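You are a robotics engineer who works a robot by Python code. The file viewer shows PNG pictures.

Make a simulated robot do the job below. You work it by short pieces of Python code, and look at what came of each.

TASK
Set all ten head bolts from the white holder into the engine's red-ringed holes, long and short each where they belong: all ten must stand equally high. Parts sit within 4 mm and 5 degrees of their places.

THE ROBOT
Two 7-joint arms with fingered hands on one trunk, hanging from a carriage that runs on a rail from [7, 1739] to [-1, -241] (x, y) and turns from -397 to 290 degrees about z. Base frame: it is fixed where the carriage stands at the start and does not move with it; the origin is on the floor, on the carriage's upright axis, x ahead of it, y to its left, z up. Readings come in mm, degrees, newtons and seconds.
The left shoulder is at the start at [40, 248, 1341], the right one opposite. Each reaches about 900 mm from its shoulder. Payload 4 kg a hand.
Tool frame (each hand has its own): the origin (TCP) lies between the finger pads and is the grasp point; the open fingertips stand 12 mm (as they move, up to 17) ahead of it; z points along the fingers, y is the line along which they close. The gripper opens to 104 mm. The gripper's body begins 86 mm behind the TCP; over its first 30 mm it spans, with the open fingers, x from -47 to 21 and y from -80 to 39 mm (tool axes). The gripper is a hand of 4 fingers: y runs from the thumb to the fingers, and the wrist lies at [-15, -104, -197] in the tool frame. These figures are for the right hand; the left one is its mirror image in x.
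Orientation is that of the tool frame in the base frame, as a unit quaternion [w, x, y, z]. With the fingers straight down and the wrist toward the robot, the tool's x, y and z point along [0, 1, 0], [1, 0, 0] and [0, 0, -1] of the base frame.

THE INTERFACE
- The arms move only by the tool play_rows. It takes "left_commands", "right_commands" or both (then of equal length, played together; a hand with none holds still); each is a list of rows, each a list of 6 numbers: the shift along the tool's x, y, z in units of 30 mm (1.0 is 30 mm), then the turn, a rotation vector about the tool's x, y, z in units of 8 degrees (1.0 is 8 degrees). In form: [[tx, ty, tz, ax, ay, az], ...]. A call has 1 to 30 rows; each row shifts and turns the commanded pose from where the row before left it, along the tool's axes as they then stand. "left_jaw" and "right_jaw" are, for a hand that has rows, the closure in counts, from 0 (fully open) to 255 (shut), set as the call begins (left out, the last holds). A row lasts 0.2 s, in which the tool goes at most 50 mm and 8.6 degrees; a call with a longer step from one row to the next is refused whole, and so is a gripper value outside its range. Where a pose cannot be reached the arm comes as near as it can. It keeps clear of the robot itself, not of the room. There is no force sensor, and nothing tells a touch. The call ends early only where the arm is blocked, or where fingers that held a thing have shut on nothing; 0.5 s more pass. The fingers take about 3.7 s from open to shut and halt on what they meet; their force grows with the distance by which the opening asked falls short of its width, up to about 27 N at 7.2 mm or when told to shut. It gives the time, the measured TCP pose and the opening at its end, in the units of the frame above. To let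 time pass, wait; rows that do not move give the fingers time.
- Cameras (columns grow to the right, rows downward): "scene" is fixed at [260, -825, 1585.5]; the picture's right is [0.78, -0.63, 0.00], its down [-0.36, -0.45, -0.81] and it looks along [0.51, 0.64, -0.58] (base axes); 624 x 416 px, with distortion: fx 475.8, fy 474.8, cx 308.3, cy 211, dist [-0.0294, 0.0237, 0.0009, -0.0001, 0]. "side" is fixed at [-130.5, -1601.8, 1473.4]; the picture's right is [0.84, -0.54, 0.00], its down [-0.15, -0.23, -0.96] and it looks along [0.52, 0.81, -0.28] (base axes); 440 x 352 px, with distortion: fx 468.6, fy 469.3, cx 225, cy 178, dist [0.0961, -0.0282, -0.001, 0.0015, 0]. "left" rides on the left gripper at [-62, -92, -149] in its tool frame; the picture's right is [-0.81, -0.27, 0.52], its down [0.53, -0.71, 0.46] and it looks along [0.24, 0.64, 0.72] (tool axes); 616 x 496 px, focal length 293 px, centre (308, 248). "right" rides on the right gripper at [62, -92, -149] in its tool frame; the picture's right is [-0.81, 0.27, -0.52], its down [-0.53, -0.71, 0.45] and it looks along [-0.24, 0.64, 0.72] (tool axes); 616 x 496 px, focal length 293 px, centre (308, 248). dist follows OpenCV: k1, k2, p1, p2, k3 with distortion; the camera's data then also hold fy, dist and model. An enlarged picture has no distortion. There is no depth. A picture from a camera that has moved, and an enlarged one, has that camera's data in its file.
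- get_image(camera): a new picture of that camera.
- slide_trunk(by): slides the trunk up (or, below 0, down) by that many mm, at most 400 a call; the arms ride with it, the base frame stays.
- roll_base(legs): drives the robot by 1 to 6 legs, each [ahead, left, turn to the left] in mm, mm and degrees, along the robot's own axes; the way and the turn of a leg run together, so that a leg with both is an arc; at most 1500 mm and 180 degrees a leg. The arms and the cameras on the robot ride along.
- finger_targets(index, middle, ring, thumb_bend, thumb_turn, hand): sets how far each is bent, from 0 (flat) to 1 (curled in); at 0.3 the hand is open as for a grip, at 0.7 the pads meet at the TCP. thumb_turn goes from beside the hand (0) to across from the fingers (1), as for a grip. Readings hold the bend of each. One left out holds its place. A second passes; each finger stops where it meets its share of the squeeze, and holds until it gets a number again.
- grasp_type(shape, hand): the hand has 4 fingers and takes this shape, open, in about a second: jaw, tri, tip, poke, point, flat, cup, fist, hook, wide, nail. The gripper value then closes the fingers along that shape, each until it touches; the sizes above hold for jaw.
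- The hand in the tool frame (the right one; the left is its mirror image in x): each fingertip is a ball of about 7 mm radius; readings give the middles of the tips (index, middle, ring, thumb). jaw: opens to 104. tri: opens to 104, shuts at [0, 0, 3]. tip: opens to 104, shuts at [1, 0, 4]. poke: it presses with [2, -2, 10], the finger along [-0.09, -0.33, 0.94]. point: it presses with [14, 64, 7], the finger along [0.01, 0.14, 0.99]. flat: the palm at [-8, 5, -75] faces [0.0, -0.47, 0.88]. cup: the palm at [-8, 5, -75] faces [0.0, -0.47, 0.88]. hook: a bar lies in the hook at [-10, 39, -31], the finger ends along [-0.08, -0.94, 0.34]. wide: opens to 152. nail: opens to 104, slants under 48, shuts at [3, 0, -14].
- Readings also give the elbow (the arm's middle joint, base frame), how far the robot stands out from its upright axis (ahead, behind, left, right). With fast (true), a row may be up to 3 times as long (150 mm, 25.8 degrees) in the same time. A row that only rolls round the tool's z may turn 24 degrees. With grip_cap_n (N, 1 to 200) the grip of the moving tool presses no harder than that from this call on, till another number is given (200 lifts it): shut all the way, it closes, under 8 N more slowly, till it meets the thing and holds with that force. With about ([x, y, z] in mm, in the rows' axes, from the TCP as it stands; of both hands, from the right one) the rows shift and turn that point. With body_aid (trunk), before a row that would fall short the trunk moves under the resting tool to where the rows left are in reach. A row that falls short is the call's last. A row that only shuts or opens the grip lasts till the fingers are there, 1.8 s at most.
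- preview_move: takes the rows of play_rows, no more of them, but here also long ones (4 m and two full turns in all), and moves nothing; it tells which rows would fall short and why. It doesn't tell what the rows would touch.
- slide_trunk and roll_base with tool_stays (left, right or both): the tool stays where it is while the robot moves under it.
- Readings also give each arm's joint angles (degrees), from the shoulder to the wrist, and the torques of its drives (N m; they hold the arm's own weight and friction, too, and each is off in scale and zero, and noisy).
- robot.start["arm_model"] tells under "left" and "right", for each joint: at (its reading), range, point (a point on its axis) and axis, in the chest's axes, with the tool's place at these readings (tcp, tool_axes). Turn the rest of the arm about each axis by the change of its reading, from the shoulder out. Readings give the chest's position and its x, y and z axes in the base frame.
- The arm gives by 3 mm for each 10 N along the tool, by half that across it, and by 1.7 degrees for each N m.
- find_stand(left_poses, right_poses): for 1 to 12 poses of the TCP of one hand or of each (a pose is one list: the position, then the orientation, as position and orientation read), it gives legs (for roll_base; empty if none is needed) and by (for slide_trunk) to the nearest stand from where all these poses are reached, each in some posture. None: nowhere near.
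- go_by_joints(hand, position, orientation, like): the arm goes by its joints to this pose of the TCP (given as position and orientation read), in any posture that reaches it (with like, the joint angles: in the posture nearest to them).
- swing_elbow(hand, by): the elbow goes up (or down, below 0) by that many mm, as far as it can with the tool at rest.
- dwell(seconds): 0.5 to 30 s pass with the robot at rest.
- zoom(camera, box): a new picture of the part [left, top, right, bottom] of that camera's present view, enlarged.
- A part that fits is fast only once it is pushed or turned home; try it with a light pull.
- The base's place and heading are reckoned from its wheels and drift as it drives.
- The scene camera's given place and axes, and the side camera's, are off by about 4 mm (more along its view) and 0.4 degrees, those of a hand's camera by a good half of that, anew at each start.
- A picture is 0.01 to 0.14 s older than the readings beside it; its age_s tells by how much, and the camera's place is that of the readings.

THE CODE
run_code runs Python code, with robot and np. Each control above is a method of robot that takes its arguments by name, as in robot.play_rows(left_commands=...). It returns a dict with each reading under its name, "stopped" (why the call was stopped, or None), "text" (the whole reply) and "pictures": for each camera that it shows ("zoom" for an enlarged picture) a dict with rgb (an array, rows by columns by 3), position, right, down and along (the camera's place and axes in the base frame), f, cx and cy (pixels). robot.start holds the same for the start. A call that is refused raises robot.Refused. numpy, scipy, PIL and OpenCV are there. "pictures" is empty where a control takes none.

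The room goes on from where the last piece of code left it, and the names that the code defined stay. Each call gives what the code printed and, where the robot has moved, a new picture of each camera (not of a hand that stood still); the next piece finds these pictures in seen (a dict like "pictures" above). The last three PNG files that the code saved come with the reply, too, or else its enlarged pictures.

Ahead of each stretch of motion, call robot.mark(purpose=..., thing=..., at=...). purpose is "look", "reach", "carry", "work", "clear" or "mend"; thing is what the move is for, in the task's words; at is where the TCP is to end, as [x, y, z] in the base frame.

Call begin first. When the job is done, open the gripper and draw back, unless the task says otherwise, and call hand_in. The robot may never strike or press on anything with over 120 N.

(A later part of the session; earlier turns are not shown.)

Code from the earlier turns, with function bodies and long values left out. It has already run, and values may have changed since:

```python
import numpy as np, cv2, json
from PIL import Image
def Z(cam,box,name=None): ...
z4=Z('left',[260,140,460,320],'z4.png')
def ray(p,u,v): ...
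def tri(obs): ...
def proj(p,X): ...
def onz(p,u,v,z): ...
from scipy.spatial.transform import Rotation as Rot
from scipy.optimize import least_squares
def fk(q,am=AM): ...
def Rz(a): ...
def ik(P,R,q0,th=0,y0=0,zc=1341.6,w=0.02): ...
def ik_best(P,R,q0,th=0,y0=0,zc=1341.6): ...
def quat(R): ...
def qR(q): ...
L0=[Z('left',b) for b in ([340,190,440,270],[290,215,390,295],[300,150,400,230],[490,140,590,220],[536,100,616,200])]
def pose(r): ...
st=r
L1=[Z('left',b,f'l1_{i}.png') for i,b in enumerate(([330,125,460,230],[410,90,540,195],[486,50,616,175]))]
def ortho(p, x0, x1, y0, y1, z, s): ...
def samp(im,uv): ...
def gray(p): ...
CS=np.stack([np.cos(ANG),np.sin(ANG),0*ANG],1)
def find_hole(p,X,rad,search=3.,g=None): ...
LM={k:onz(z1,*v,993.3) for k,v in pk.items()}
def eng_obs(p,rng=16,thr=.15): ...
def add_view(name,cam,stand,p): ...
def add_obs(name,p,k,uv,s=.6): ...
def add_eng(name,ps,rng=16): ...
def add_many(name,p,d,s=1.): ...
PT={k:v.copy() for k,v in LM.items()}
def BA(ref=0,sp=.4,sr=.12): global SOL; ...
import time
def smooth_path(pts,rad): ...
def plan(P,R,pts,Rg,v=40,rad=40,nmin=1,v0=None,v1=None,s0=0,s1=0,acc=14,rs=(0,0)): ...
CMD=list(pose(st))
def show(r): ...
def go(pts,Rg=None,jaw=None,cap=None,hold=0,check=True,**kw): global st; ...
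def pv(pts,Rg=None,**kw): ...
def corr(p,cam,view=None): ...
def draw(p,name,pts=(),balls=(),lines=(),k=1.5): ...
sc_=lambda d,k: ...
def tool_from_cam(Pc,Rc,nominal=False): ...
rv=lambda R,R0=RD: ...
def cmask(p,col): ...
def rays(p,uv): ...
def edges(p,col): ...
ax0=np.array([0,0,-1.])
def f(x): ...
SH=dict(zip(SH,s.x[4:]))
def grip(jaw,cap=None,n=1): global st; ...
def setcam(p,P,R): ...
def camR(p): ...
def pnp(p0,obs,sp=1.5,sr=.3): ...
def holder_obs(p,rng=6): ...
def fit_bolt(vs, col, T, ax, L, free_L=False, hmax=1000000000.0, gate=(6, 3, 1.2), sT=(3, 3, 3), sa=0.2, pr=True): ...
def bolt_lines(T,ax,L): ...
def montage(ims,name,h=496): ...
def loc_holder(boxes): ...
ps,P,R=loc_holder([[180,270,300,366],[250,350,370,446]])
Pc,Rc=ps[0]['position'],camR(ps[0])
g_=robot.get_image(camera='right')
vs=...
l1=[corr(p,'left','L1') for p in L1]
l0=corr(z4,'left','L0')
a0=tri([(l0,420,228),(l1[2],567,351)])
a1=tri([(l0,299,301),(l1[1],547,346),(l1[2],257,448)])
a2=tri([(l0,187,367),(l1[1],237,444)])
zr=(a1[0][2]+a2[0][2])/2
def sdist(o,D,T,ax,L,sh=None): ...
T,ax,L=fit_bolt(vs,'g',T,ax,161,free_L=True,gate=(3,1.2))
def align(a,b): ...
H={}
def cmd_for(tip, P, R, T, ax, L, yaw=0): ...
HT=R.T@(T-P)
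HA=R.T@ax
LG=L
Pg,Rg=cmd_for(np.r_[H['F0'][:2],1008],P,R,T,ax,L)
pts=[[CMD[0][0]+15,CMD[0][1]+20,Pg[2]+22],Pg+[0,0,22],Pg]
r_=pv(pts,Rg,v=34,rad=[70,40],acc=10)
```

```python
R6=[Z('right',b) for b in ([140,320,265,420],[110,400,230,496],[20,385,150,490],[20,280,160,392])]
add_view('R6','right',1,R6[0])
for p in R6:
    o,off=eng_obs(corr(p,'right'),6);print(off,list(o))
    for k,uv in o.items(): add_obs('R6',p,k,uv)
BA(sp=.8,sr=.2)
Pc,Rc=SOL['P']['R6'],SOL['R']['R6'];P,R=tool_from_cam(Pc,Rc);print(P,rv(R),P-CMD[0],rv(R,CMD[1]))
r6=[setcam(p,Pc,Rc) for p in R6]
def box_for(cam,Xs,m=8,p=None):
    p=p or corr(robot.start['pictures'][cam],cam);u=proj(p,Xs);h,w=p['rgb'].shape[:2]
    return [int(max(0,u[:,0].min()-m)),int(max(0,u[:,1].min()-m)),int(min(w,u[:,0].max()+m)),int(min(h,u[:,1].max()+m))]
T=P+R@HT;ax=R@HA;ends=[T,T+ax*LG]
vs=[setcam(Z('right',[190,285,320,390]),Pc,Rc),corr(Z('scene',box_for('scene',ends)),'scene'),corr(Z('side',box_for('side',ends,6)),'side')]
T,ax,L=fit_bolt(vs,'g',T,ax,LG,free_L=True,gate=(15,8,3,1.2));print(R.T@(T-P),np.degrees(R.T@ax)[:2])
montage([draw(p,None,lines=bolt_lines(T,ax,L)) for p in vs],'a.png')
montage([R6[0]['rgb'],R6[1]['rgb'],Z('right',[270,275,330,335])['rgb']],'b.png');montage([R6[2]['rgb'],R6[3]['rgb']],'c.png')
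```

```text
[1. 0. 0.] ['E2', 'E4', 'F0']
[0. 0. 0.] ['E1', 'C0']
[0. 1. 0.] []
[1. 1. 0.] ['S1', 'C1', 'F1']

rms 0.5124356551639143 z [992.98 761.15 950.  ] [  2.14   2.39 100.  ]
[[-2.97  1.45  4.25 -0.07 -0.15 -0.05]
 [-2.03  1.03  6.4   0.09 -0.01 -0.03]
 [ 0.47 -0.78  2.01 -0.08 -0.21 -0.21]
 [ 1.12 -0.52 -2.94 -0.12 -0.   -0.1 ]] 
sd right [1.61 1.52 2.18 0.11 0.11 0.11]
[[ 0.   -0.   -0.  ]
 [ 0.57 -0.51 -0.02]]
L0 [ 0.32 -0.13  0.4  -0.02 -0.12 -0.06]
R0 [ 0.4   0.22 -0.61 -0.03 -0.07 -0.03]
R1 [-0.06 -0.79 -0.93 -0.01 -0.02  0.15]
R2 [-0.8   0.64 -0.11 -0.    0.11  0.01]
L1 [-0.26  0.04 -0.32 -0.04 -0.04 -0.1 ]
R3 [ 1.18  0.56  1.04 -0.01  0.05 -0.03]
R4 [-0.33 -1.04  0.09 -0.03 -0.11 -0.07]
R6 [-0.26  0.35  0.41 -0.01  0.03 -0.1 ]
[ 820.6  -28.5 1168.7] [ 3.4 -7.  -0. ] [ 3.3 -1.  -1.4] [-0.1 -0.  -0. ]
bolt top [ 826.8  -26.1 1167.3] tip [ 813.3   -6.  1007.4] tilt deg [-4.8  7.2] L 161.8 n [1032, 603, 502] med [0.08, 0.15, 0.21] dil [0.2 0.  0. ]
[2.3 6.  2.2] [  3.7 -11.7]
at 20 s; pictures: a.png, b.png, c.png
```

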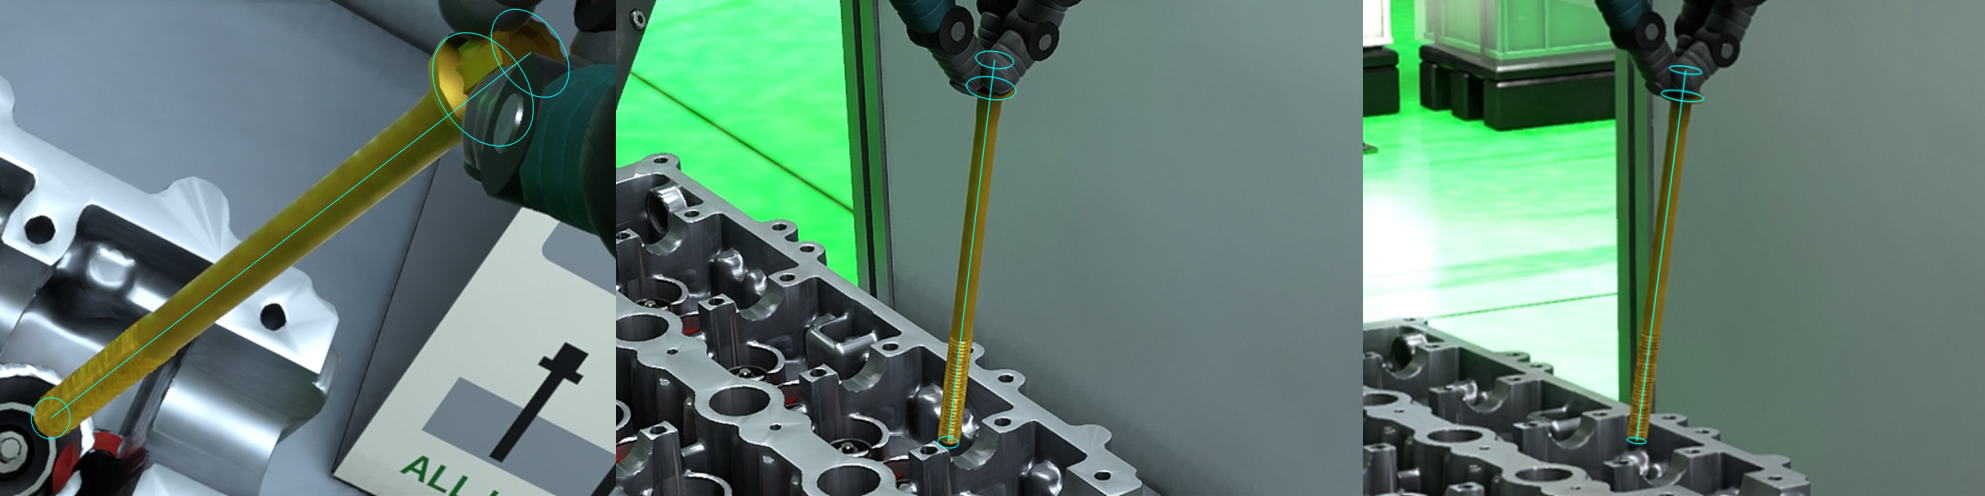

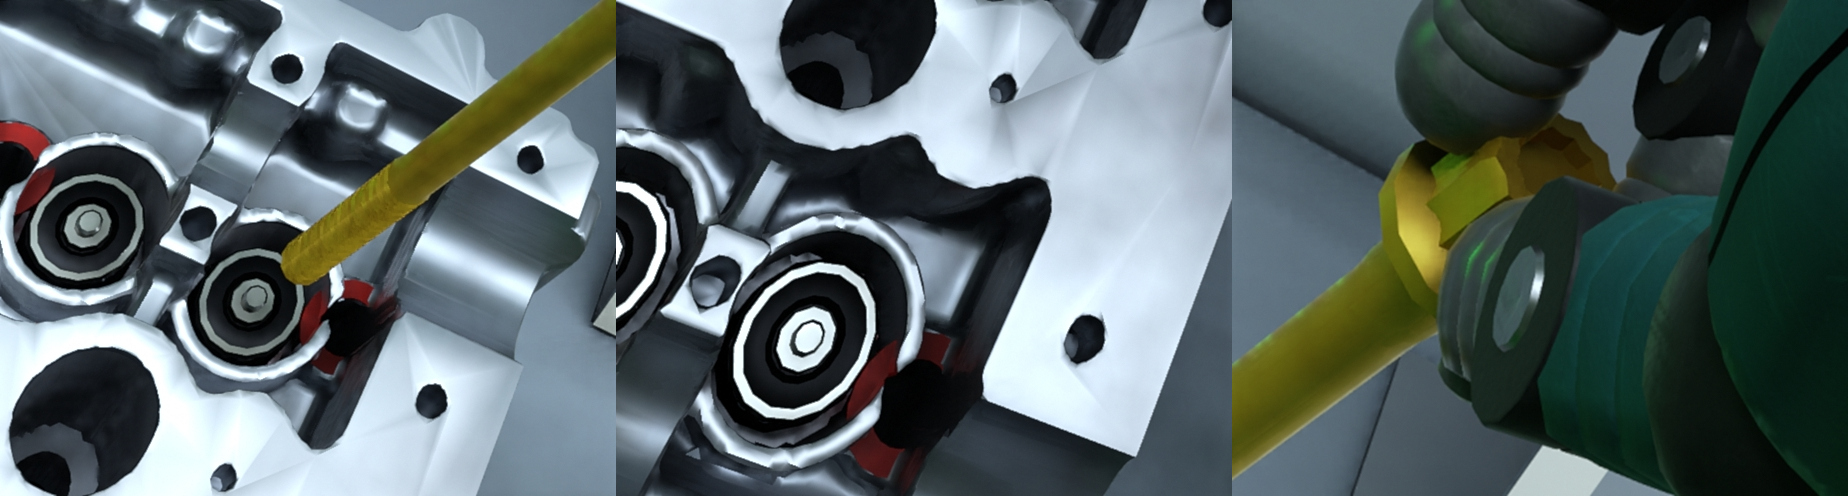

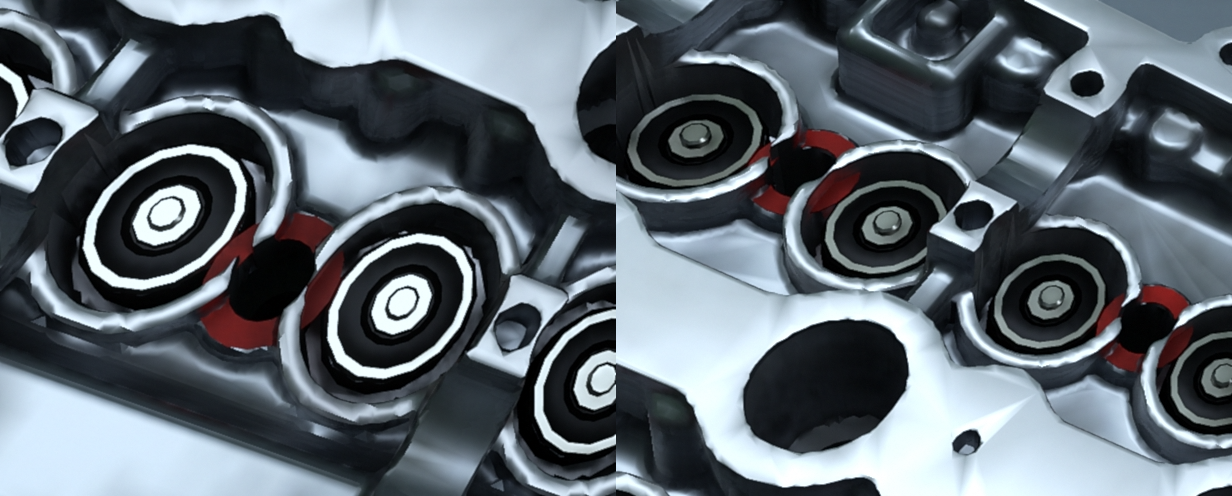

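```python
cs_=[setcam(Z('right',[270,275,330,335]),Pc,Rc),corr(Z('scene',box_for('scene',[T],14)),'scene'),corr(Z('side',box_for('side',[T],9)),'side')]
tips=[P+R@np.array(st['right_fingertips'][i]) for i in (0,1,3)]
def bright(p,gm=.55):
    q_=dict(p);q_['rgb']=(255*(np.asarray(p['rgb'])/255.)**gm).astype(np.uint8);return q_
montage([draw(bright(p),None,balls=[(t,7) for t in tips],lines=bolt_lines(T,ax,L)[:2]) for p in cs_],'a.png')
def redness(p):
    a=cv2.GaussianBlur(np.asarray(p['rgb']).astype(np.float32),(0,0),.6);return (a[...,0]-np.maximum(a[...,1],a[...,2]))
def ring_edges(p,X):
    # points on the inner edge (black -> red) and outer edge (red -> other) of a ring
    g=redness(p);gg=np.asarray(p['rgb']).astype(np.float32)[...,1];Hh,W=g.shape;an=np.linspace(0,2*np.pi,72,endpoint=False);C=np.stack([np.cos(an),np.sin(an),0*an],1)
    rs=np.arange(2,14,.05);uv=proj(p,(X+C[:,None]*rs[None,:,None]).reshape(-1,3)).reshape(72,-1,2);out=[]
    for j in range(72):
        u=uv[j]
        if u.min()<1 or u[:,0].max()>W-2 or u[:,1].max()>Hh-2: continue
        pr=samp(g,u);m=pr.max()
        if m<45: continue
        i=np.where(pr>.5*m)[0];a,b=i[0],i[-1]
        if a>14 and samp(gg,u[a-14:a-4]).max()<22 and 3<rs[b]-rs[a]<6.5: out.append((0,u[a]));
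        if b<len(rs)-10 and 3<rs[b]-rs[a]<6.5 and a>14 and samp(gg,u[a-14:a-4]).max()<22: out.append((1,u[b]))
    return out
RV=[corr(p,'left','L1') for p in L1]+[corr(p,'left','L0') for p in L0[:3]]+r6
def fit_rings(RV):
    E=[]
    for k in H:
        for p in RV:
            if (H[k]-p['position'])@p['along']<50: continue
            for t,u in ring_edges(p,H[k]): E.append((list(H).index(k),t,*p['position'],*rays(p,u[None])[0]))
    E=np.array(E);ki=E[:,0].astype(int);ti=E[:,1].astype(int);X0=np.array([H[k][:2] for k in H])
    ij=np.array([[(-.5 if k[0]=='N' else .5),int(k[1])-2] for k in H])
    def grid(x): return x[23:25]+(ij*x[25:27])@Rz(x[27])[:2,:2].T
    def f(x):
        Xh=x[:20].reshape(10,2);q_=E[:,2:4]+E[:,5:7]*((x[20]-E[:,4])/E[:,7])[:,None]
        e=(np.linalg.norm(q_-Xh[ki],axis=1)-x[21:23][ti])/.15
        return np.r_[np.sign(e)*np.sqrt(np.log1p(e*e)),((Xh-grid(x))/.3).ravel()]
    s=least_squares(f,np.r_[X0.ravel(),H['N0'][2],5.5,10,780,133.4,82,79.7,-.3])
    for i,k in enumerate(H): H[k]=np.r_[s.x[2*i:2*i+2],s.x[20]]
    print(np.round(s.x[20:],2).tolist(),[(k,H[k][:2],int((ki==i).sum())) for i,k in enumerate(H)])
fit_rings(RV);fit_rings(RV)
cc=np.vstack([CS,CS[:1]])
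montage([draw(bright(p),None,lines=[H[k]+cc*r_ for k in ('F0','N0','N1','F1','F2') for r_ in (5.5,10)]) for p in (r6[0],r6[2],r6[3])],'b.png')
Image.fromarray(bright(Z('right',[60,432,92,460]),.35)['rgb']).save('c.png')
```

```text
[964.46, 5.91, 9.82, 780.5, 134.02, 81.96, 79.83, -0.36] [('N0', array([738.5, -25.3]), 80), ('F0', array([820.5, -25.9]), 28), ('N1', array([739. ,  54.5]), 282), ('F1', array([821. ,  53.8]), 82), ('N2', array([739.5, 134.2]), 114), ('F2', array([821.4, 133.8]), 42), ('N3', array([740. , 214.1]), 50), ('F3', array([821.9, 213.6]), 6), ('N4', array([740.6, 293.9]), 54), ('F4', array([822.5, 293.4]), 4)]
[964.45, 5.91, 9.81, 780.52, 134.02, 81.97, 79.82, -0.36] [('N0', array([738.5, -25.3]), 78), ('F0', array([820.5, -25.9]), 28), ('N1', array([739. ,  54.5]), 290), ('F1', array([821. ,  53.9]), 80), ('N2', array([739.5, 134.2]), 120), ('F2', array([821.4, 133.8]), 42), ('N3', array([740. , 214.1]), 48), ('F3', array([822. , 213.6]), 8), ('N4', array([740.6, 293.9]), 56), ('F4', array([822.6, 293.4]), 6)]
at 20 s; pictures: a.png, b.png, c.png
```

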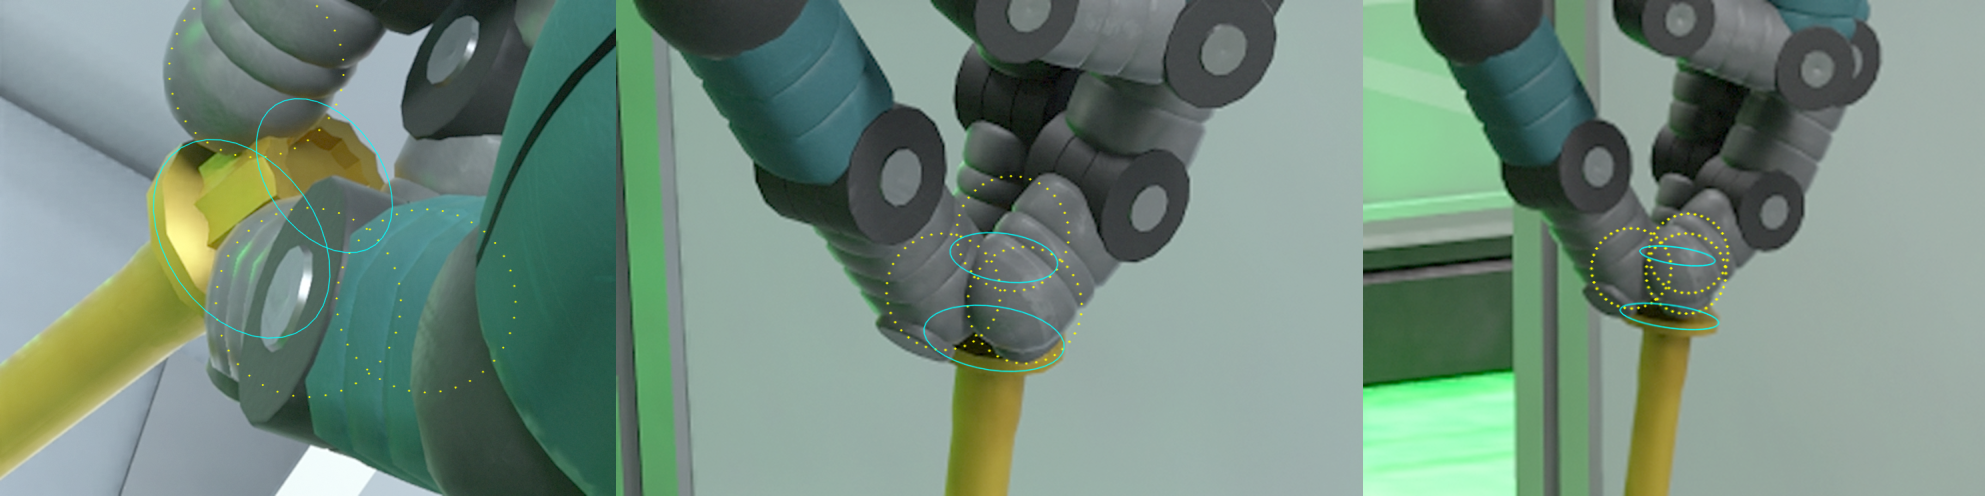

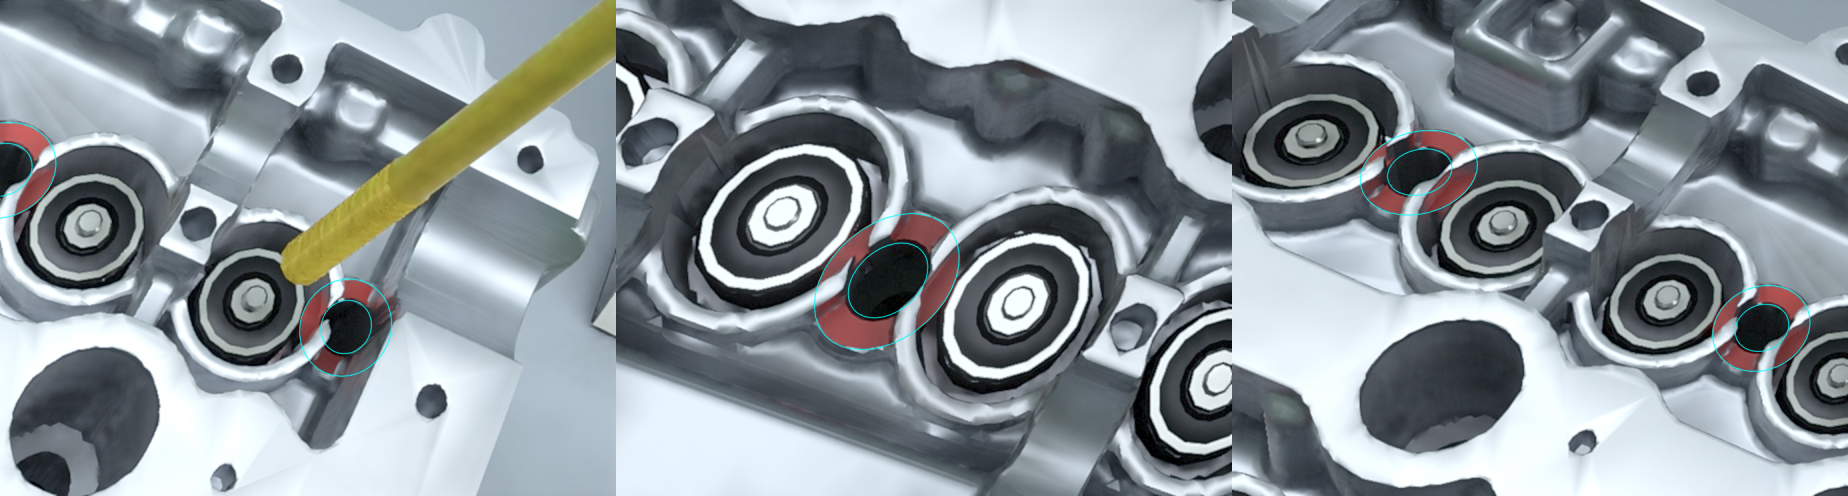

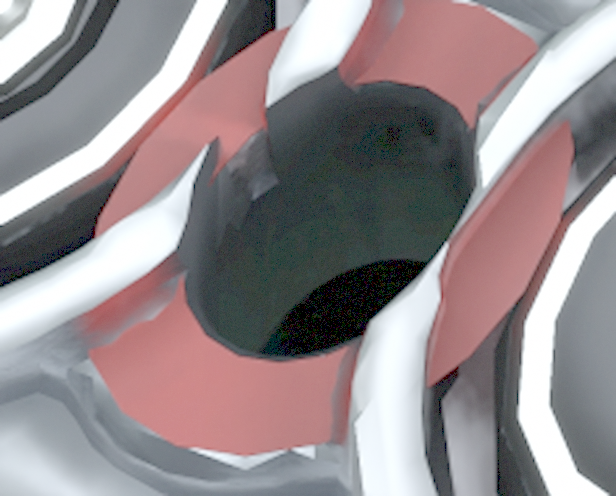

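```python
print(Pc)
full=setcam(robot.start['pictures']['right'],Pc,Rc)
def hole_view(k,Pc,Rc,n=3,depths=(),gm=.35):
    full=setcam(robot.start['pictures']['right'],Pc,Rc);u=proj(full,H[k])[0]
    if not(3<u[0]<613 and 3<u[1]<493): return None
    b=box_for('right',H[k]+CS*8,2,full);ps=[setcam(Z('right',b),Pc,Rc) for i in range(n)]
    X=H[k];o=np.mean([ortho(p,X[0]-9,X[0]+9,X[1]-9,X[1]+9,X[2],.05)[:360,:360].astype(float) for p in ps],0)
    o=cv2.GaussianBlur(o,(0,0),1.5);im=np.clip(255*(o/60.)**.5,0,255).astype(np.uint8)
    for d in depths:
        Y=X+[0,0,-d]+CS*5.6;Y=Pc+(Y-Pc)*((X[2]-Pc[2])/(Y[:,2]-Pc[2]))[:,None]
        for y in Y: cv2.circle(im,(int((X[1]+9-y[1])/.05),int((X[0]+9-y[0])/.05)),1,(0,255,255),-1)
    sl=np.linalg.norm((Pc-X)[:2])/(Pc[2]-X[2])
    cv2.putText(im,'%s see<%.0f'%(k,11.2/sl),(5,20),0,.6,(255,0,255),2);return im
montage([hole_view(k,Pc,Rc,depths=(50,80,110)) for k in ('N1','N0','F1')],'a.png')
```

```text
[ 709.9   25.  1311.6]
at 20 s; pictures: a.png
```

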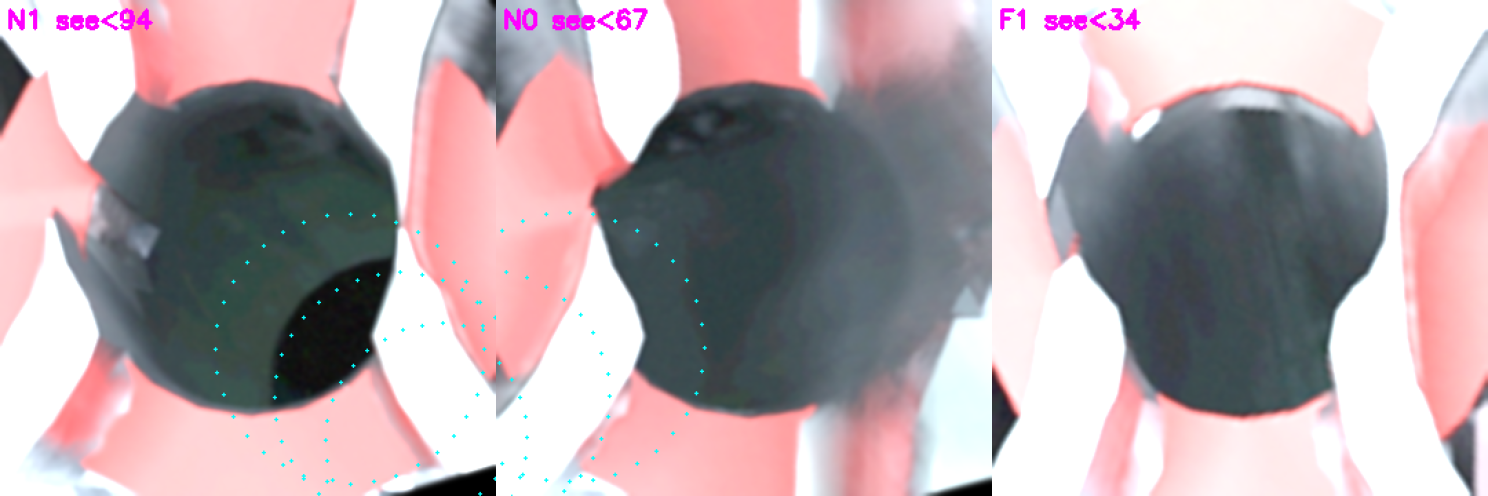

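```python
LG=161.0
def loc_engine(pr=True):
    p=corr(robot.get_image(camera='right')['pictures']['right'],'right')
    ks=[k for k in LM if (LM[k]-p['position'])@p['along']>40];U=proj(p,[LM[k] for k in ks]);ok=(U[:,0]>8)&(U[:,0]<608)&(U[:,1]>8)&(U[:,1]<488)
    ok&=~((U[:,0]>310)&(U[:,1]>180)&(U[:,1]<335))&~((U[:,0]>470)&(U[:,1]>200));U=U[ok];obs=[]
    for i in range(6):
        if not len(U): break
        best=max(((x,y) for x in range(0,467,15) for y in range(0,377,15)),key=lambda b:((U>np.array(b)+8)&(U<np.array(b)+[142,112])).all(1).sum())
        m=((U>np.array(best)+8)&(U<np.array(best)+[142,112])).all(1)
        if not m.any(): break
        U=U[~m];z=corr(Z('right',[best[0],best[1],best[0]+150,best[1]+120]),'right')
        o,off=eng_obs(z,5);obs+=[(z,k,uv) for k,uv in o.items()]
    Pc,Rc,e=pnp(p,obs,sp=2,sr=.2);P,R=tool_from_cam(Pc,Rc)
    if pr: print('engine pnp',len(obs),len({o[1] for o in obs}),'rms %.2f'%e,'TCP',P,rv(R),'minus cmd',P-CMD[0],rv(R,CMD[1]))
    return Pc,Rc,P,R
USE_LEFT=True
def measure(col='g',hole=None,gate=(12,6,3,1.2),hmax=1e9,loc=None):
    global Pc,Rc,P,R,T,ax,L,HT,HA,vs
    Pc,Rc,P,R=loc or loc_engine();L=LG if col=='g' else LB
    T=P+R@HT;ax=R@HA;ends=[T,T+ax*min(L,hmax)];full=setcam(robot.start['pictures']['right'],Pc,Rc)
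    vs=[setcam(Z('right',box_for('right',ends,20,full)),Pc,Rc),corr(Z('scene',box_for('scene',ends)),'scene'),corr(Z('side',box_for('side',ends,6)),'side')]
    T,ax,L=fit_bolt(vs,col,T,ax,L,gate=gate,hmax=hmax);HT=R.T@(T-P);HA=R.T@ax
    print('in tool',HT,np.degrees(HA)[:2],'ball depth',[round(float((np.array(st['right_fingertips'][i])-HT)@HA),1) for i in (0,1,3)])
    ln=bolt_lines(T,ax,L)
    if hole:
        X=H[hole];print('tip-hole',T+ax*L-X,'axis at ring',(T+ax*(X[2]-T[2])/ax[2]-X)[:2]);ln.append(X+cc*5.8)
    montage([draw(p,None,lines=ln) for p in vs],'a.png')
Pg,Rg=cmd_for(H['F0']+[0,.5,12],P,R,T,ax,L)
print(Pg,rv(Rg))
go([np.r_[Pg[:2],CMD[0][2]-8],Pg],Rg,cap=7,v=30,acc=40,rad=6,rs=(0,12))
HT=R.T@(T-P);HA=R.T@ax
measure('g','F0')
```

```text
[ 811.   -26.6 1140.7] [ -3.6 -11.7   0.6]
2 rows t 21.4 stopped None P [ 813.3  -25.1 1139. ] err [ 2.3  1.5 -1.7] [-0. -0. -0.] w 0.0 tips [[10.9, 12.1, 5.5], [-8.9, 2.1, 2.0], [0.3, -4.8, 1.8]] 
  q [59.1, 27.3, -40.1, 72.4, 15.6, -76.0, 41.7] tq [25.65, 2.46, 5.89, 5.21, -0.68, 0.74, -0.1] el [417.8, -251.2, 1208.8] chest 1342.0
{"right joints allow a turn about the tool's z of": [70.0, -90.0]}
engine pnp 11 9 rms 0.21 TCP [ 814.3  -27.  1139.6] [ -3.7 -11.9   0.5] minus cmd [ 3.4 -0.4 -1.2] [-0.1 -0.2 -0.1]
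bolt top [ 821.   -24.7 1137.9] tip [822.2 -28.1 977. ] tilt deg [ 0.4 -1.2] L 161.0 n [900, 577, 459] med [0.08, 0.15, 0.16] dil [ 0.2  0.1 -0. ]
in tool [2.4 6.2 2.8] [  2.5 -11.4] ball depth [1.8, -0.5, 1.1]
tip-hole [ 1.7 -2.2 12.5] axis at ring [ 1.7 -2.5]
at 21 s; pictures: scene, right, side, a.png
```

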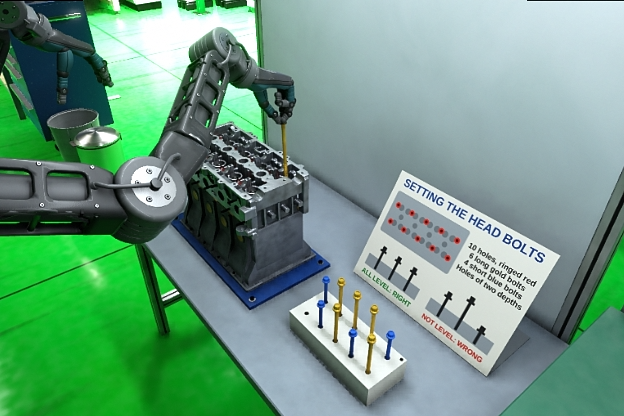

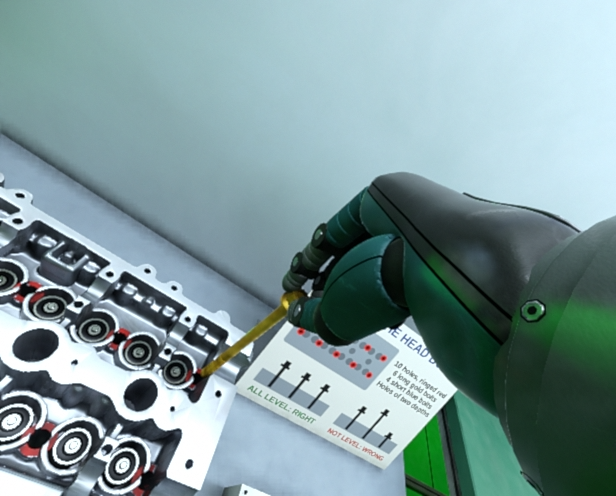

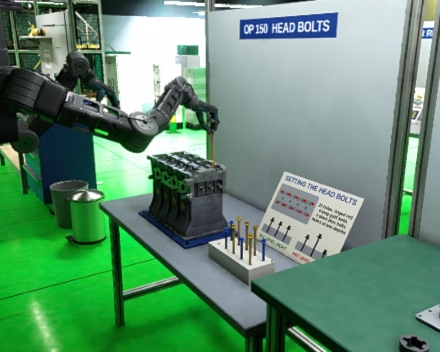

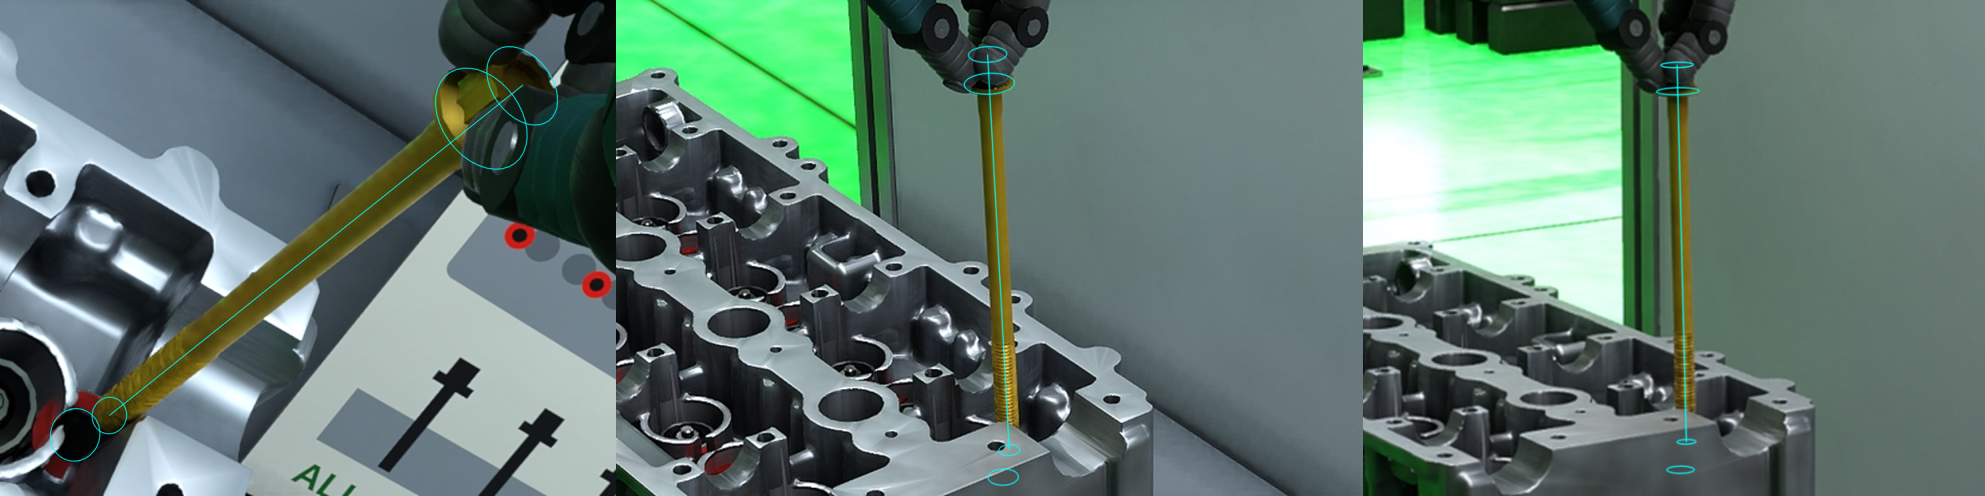

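```python
c=CMD[0]+[-1.7,2.3,0]
go([c+[0,0,-4],c+[0,0,-42]],v=16,v0=7,s0=12,acc=30,rad=2)
measure('g','F0',hmax=125)
```

```text
4 rows t 22.7 stopped None P [ 818.   -19.1 1120.7] err [ 8.7  5.2 22. ] [ 0.9 -1.9  0.1] w 0.0 tips [[10.9, 15.2, 5.9], [-10.5, 0.7, 1.5], [0.6, -6.3, 1.8]] 
  q [56.4, 27.1, -40.1, 72.8, 13.3, -72.5, 43.9] tq [-2.39, 2.2, -2.46, -3.99, 2.88, -3.29, -0.58] el [414.2, -255.0, 1195.5] chest 1342.0
{"right joints allow a turn about the tool's z of": [70.0, -90.0]}
engine pnp 12 9 rms 0.25 TCP [ 818.7  -22.  1120.7] [ -2.8 -13.8   0.6] minus cmd [ 9.5  2.2 22. ] [ 0.8 -2.   0.2]
bolt top [ 827.   -18.5 1125.2] tip [820.2 -19.7 964.3] tilt deg [-2.4 -0.5] L 161.0 n [866, 569, 450] med [0.06, 0.09, 0.13] dil [0.2 0.  0. ]
in tool [ 3.3  9.1 -2.6] [  2.4 -16. ] ball depth [6.8, 5.7, 8.4]
tip-hole [-0.3  6.1 -0.1] axis at ring [-0.3  6.1]
at 23 s; pictures: scene, right, side, a.png
```

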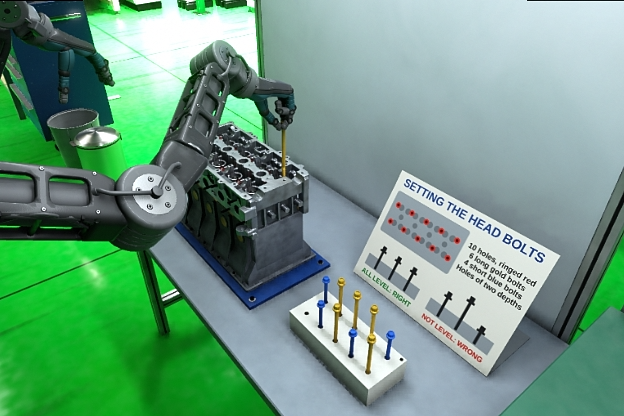

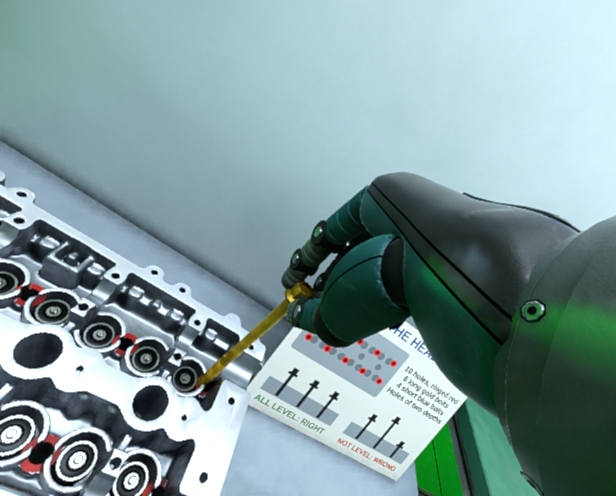

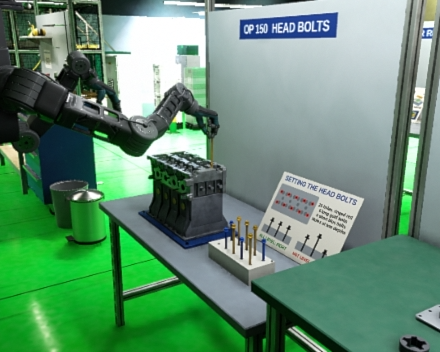

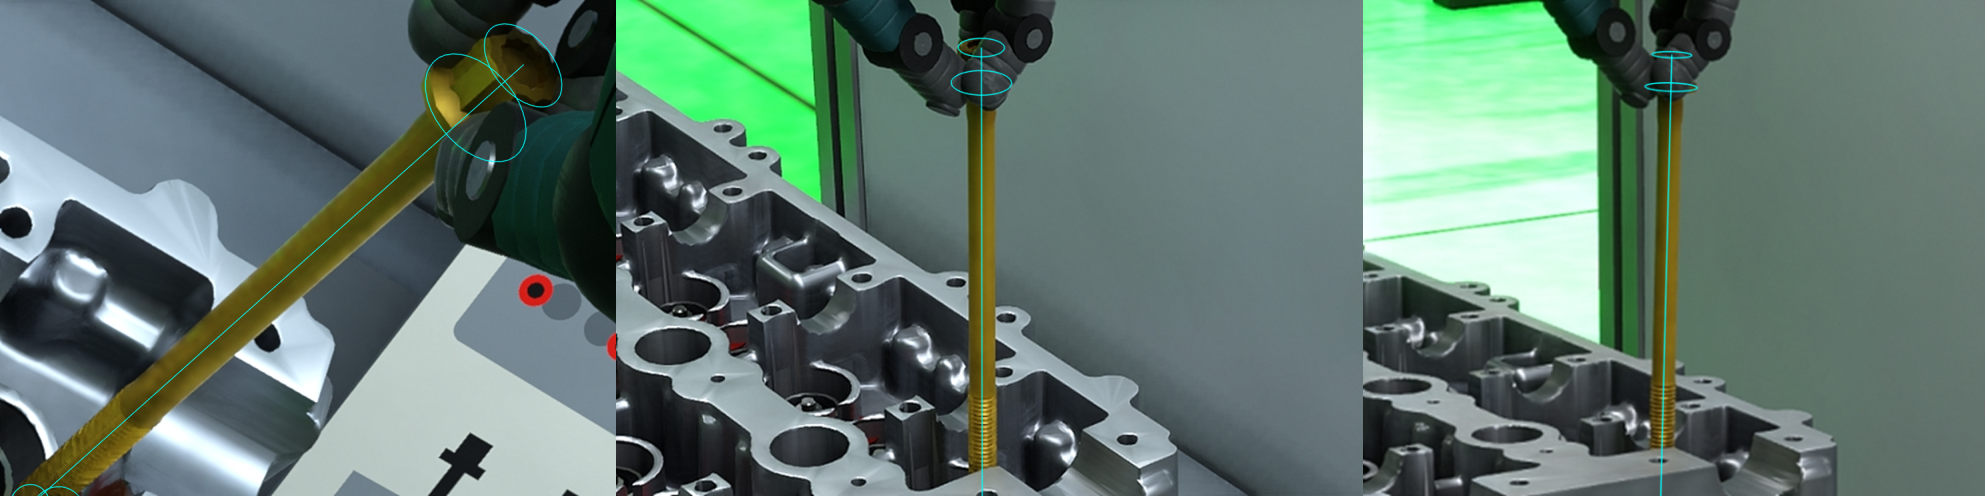

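```python
robot.mark(purpose='mend',thing='long head bolt that missed the hole',at=[812,-25,1128])
go([CMD[0]+[0,0,29]],v=14,acc=20)
HT=np.array([2.8,7.5,-.5]);HA=np.array([.04,-.24,.97]);HA/=np.linalg.norm(HA)
measure('g','F0')
```

```text
3 rows t 23.8 stopped None P [ 809.5  -23.9 1125.4] err [ 0.2  0.4 -2.3] [ 0.1 -0.   0.1] w 0.0 tips [[11.9, 14.3, 6.4], [-8.7, -0.3, 2.2], [1.2, -5.8, 1.8]] 
  q [57.3, 27.1, -39.7, 73.1, 14.5, -75.3, 42.4] tq [26.27, 2.29, 5.65, 5.15, -0.75, 0.67, -0.2] el [411.9, -253.0, 1201.9] chest 1340.8
{"right joints allow a turn about the tool's z of": [70.0, -90.0]}
engine pnp 12 9 rms 0.22 TCP [ 811.   -25.5 1125.1] [ -3.6 -11.9   0.6] minus cmd [ 1.7 -1.3 -2.7] [ 0.  -0.2 -0. ]
bolt top [ 817.   -22.3 1126.6] tip [819.8 -30.9 965.8] tilt deg [ 1.  -3.1] L 161.0 n [778, 504, 408] med [0.08, 0.15, 0.17] dil [ 0.1  0.1 -0. ]
in tool [ 3.1  6.2 -0.4] [  0.6 -10.9] ball depth [5.2, 3.7, 4.4]
tip-hole [-0.7 -5.1  1.4] axis at ring [-0.7 -5.1]
at 24 s; pictures: scene, right, side, a.png
```

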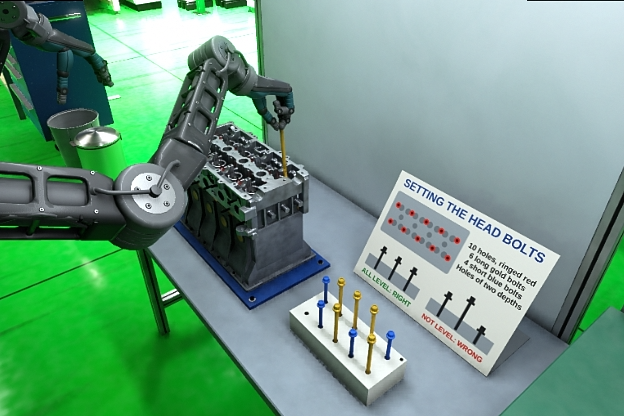

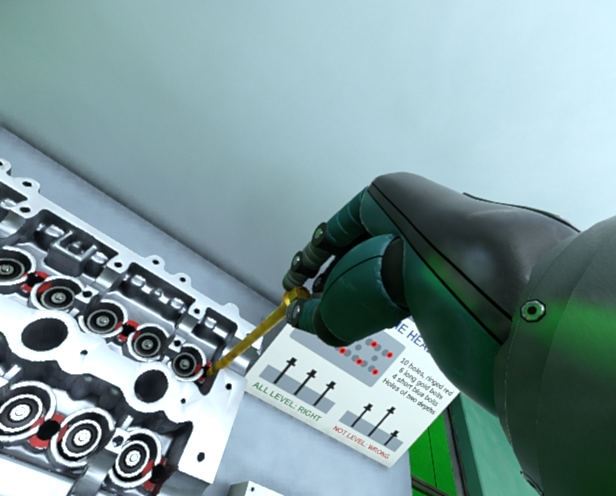

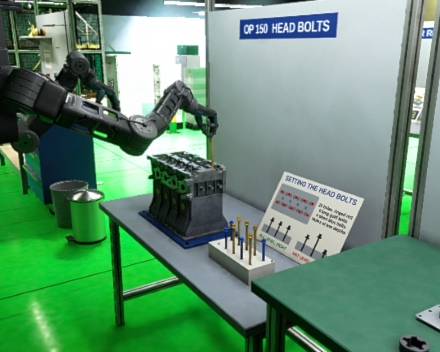

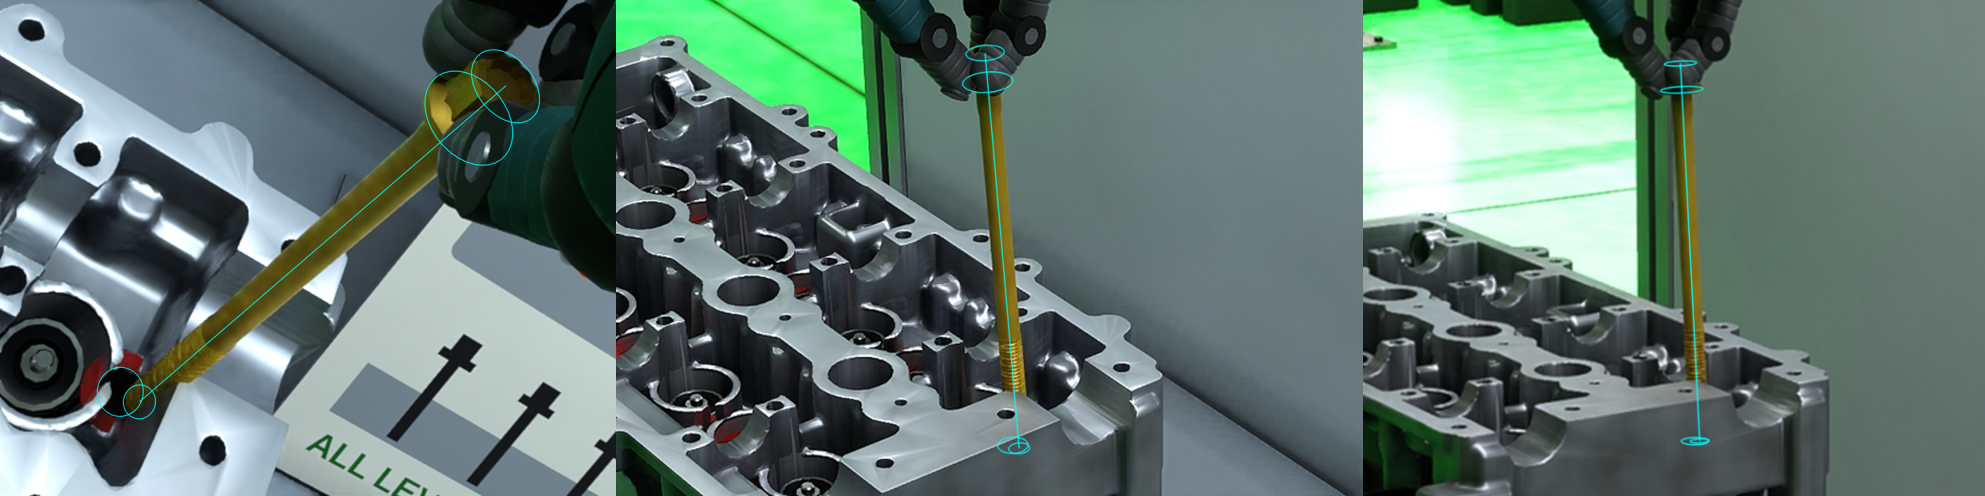

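```python
go([CMD[0]+[.7,4.8,0]],v=3,nmin=2)
measure('g','F0')
```

```text
2 rows t 24.6 stopped None P [ 812.   -19.4 1126.1] err [ 2.   0.1 -1.6] [ 0.1  0.  -0.1] w 0.0 tips [[11.9, 14.3, 6.4], [-8.7, -0.3, 2.2], [1.1, -5.7, 3.0]] 
  q [57.9, 26.2, -39.9, 71.9, 14.2, -75.2, 42.4] tq [26.08, 1.88, 5.42, 4.97, -0.88, 0.74, -0.08] el [414.2, -246.9, 1201.7] chest 1340.9
{"right joints allow a turn about the tool's z of": [70.0, -90.0]}
engine pnp 12 10 rms 0.18 TCP [ 812.3  -20.3 1125.9] [ -3.7 -11.9   0.6] minus cmd [ 2.3 -0.8 -1.8] [-0.  -0.2 -0. ]
bolt top [ 818.2  -16.6 1127.4] tip [827.9 -31.  967.3] tilt deg [ 3.5 -5.2] L 161.0 n [791, 522, 430] med [0.09, 0.16, 0.18] dil [ 0.1  0.1 -0. ]
in tool [ 3.6  6.2 -0.4] [-1.5 -8.4] ball depth [5.4, 3.9, 5.2]
tip-hole [ 7.3 -5.1  2.9] axis at ring [ 7.5 -5.4]
at 25 s; pictures: scene, right, side, a.png
```

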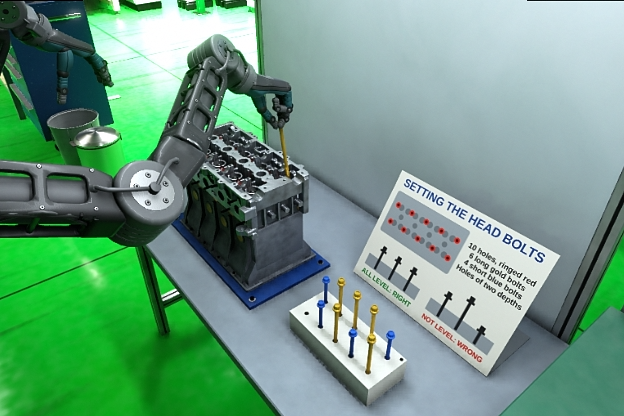

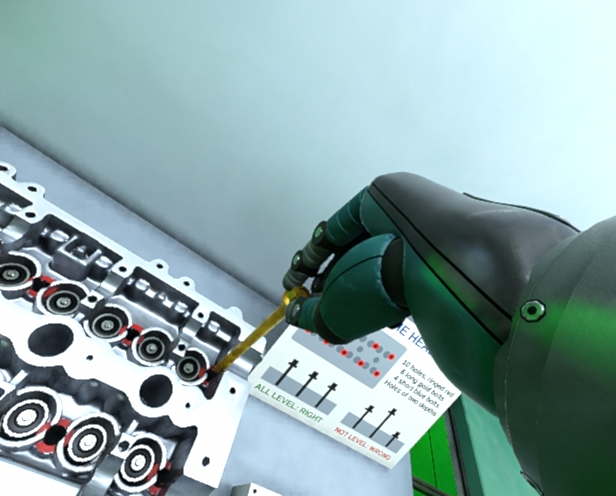

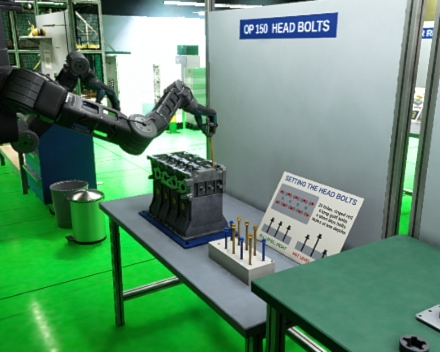

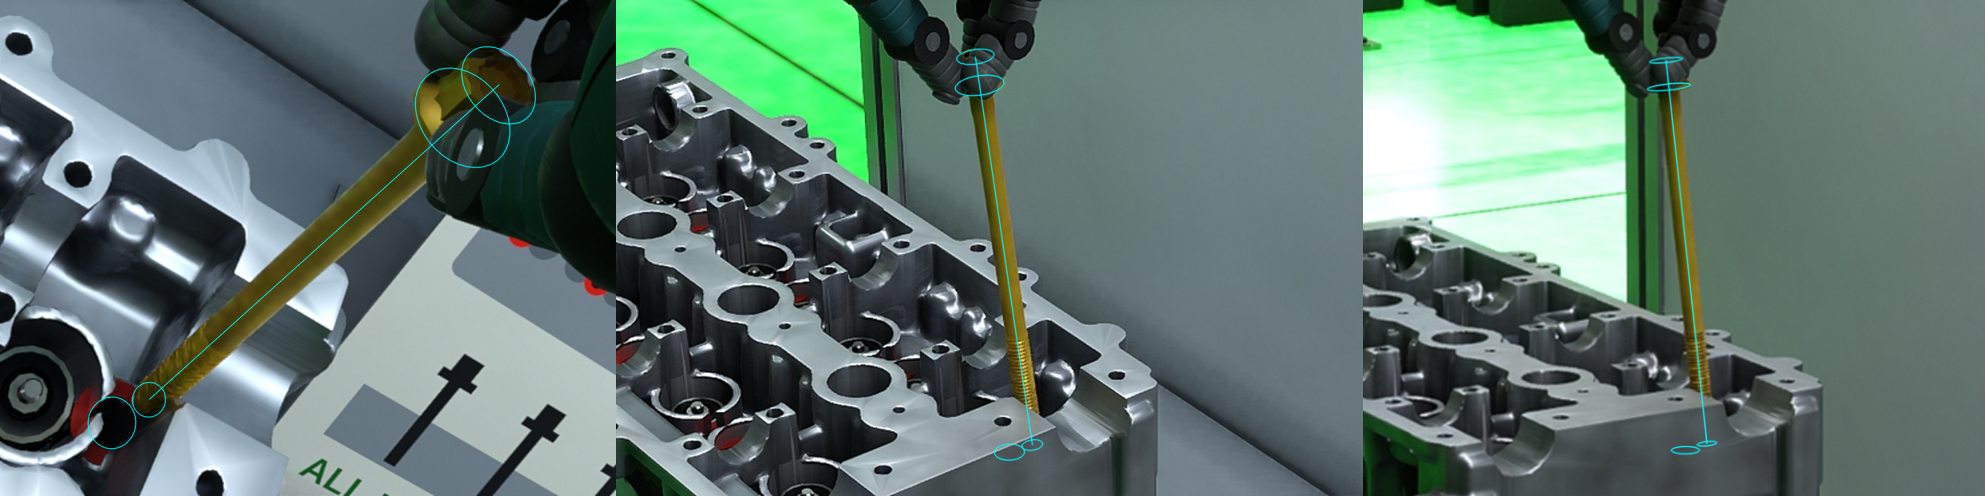

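```python
st=robot.dwell(seconds=2);show(st)
measure('g','F0')
```

```text
t 26.6 stopped None P [ 812.   -19.7 1126. ] err [ 2.  -0.2 -1.7] [ 0.1  0.  -0.1] w 0.0 tips [[11.9, 14.3, 6.4], [-8.7, -0.3, 2.2], [1.1, -5.7, 3.0]] 
  q [57.8, 26.3, -39.9, 72.0, 14.2, -75.2, 42.4] tq [25.76, 1.8, 5.47, 4.95, -0.8, 0.82, -0.12] el [414.2, -246.9, 1201.7] chest 1340.9
engine pnp 12 10 rms 0.19 TCP [ 812.2  -20.5 1125.7] [ -3.7 -11.9   0.5] minus cmd [ 2.3 -1.1 -2. ] [-0.  -0.2 -0. ]
bolt top [ 818.1  -16.8 1127.1] tip [827.9 -31.3 967.1] tilt deg [ 3.5 -5.2] L 161.0 n [809, 536, 432] med [0.08, 0.14, 0.16] dil [ 0.1  0.1 -0. ]
in tool [ 3.6  6.1 -0.4] [-1.5 -8.4] ball depth [5.3, 3.8, 5.2]
tip-hole [ 7.4 -5.4  2.6] axis at ring [ 7.5 -5.7]
at 27 s; pictures: scene, side, a.png
```

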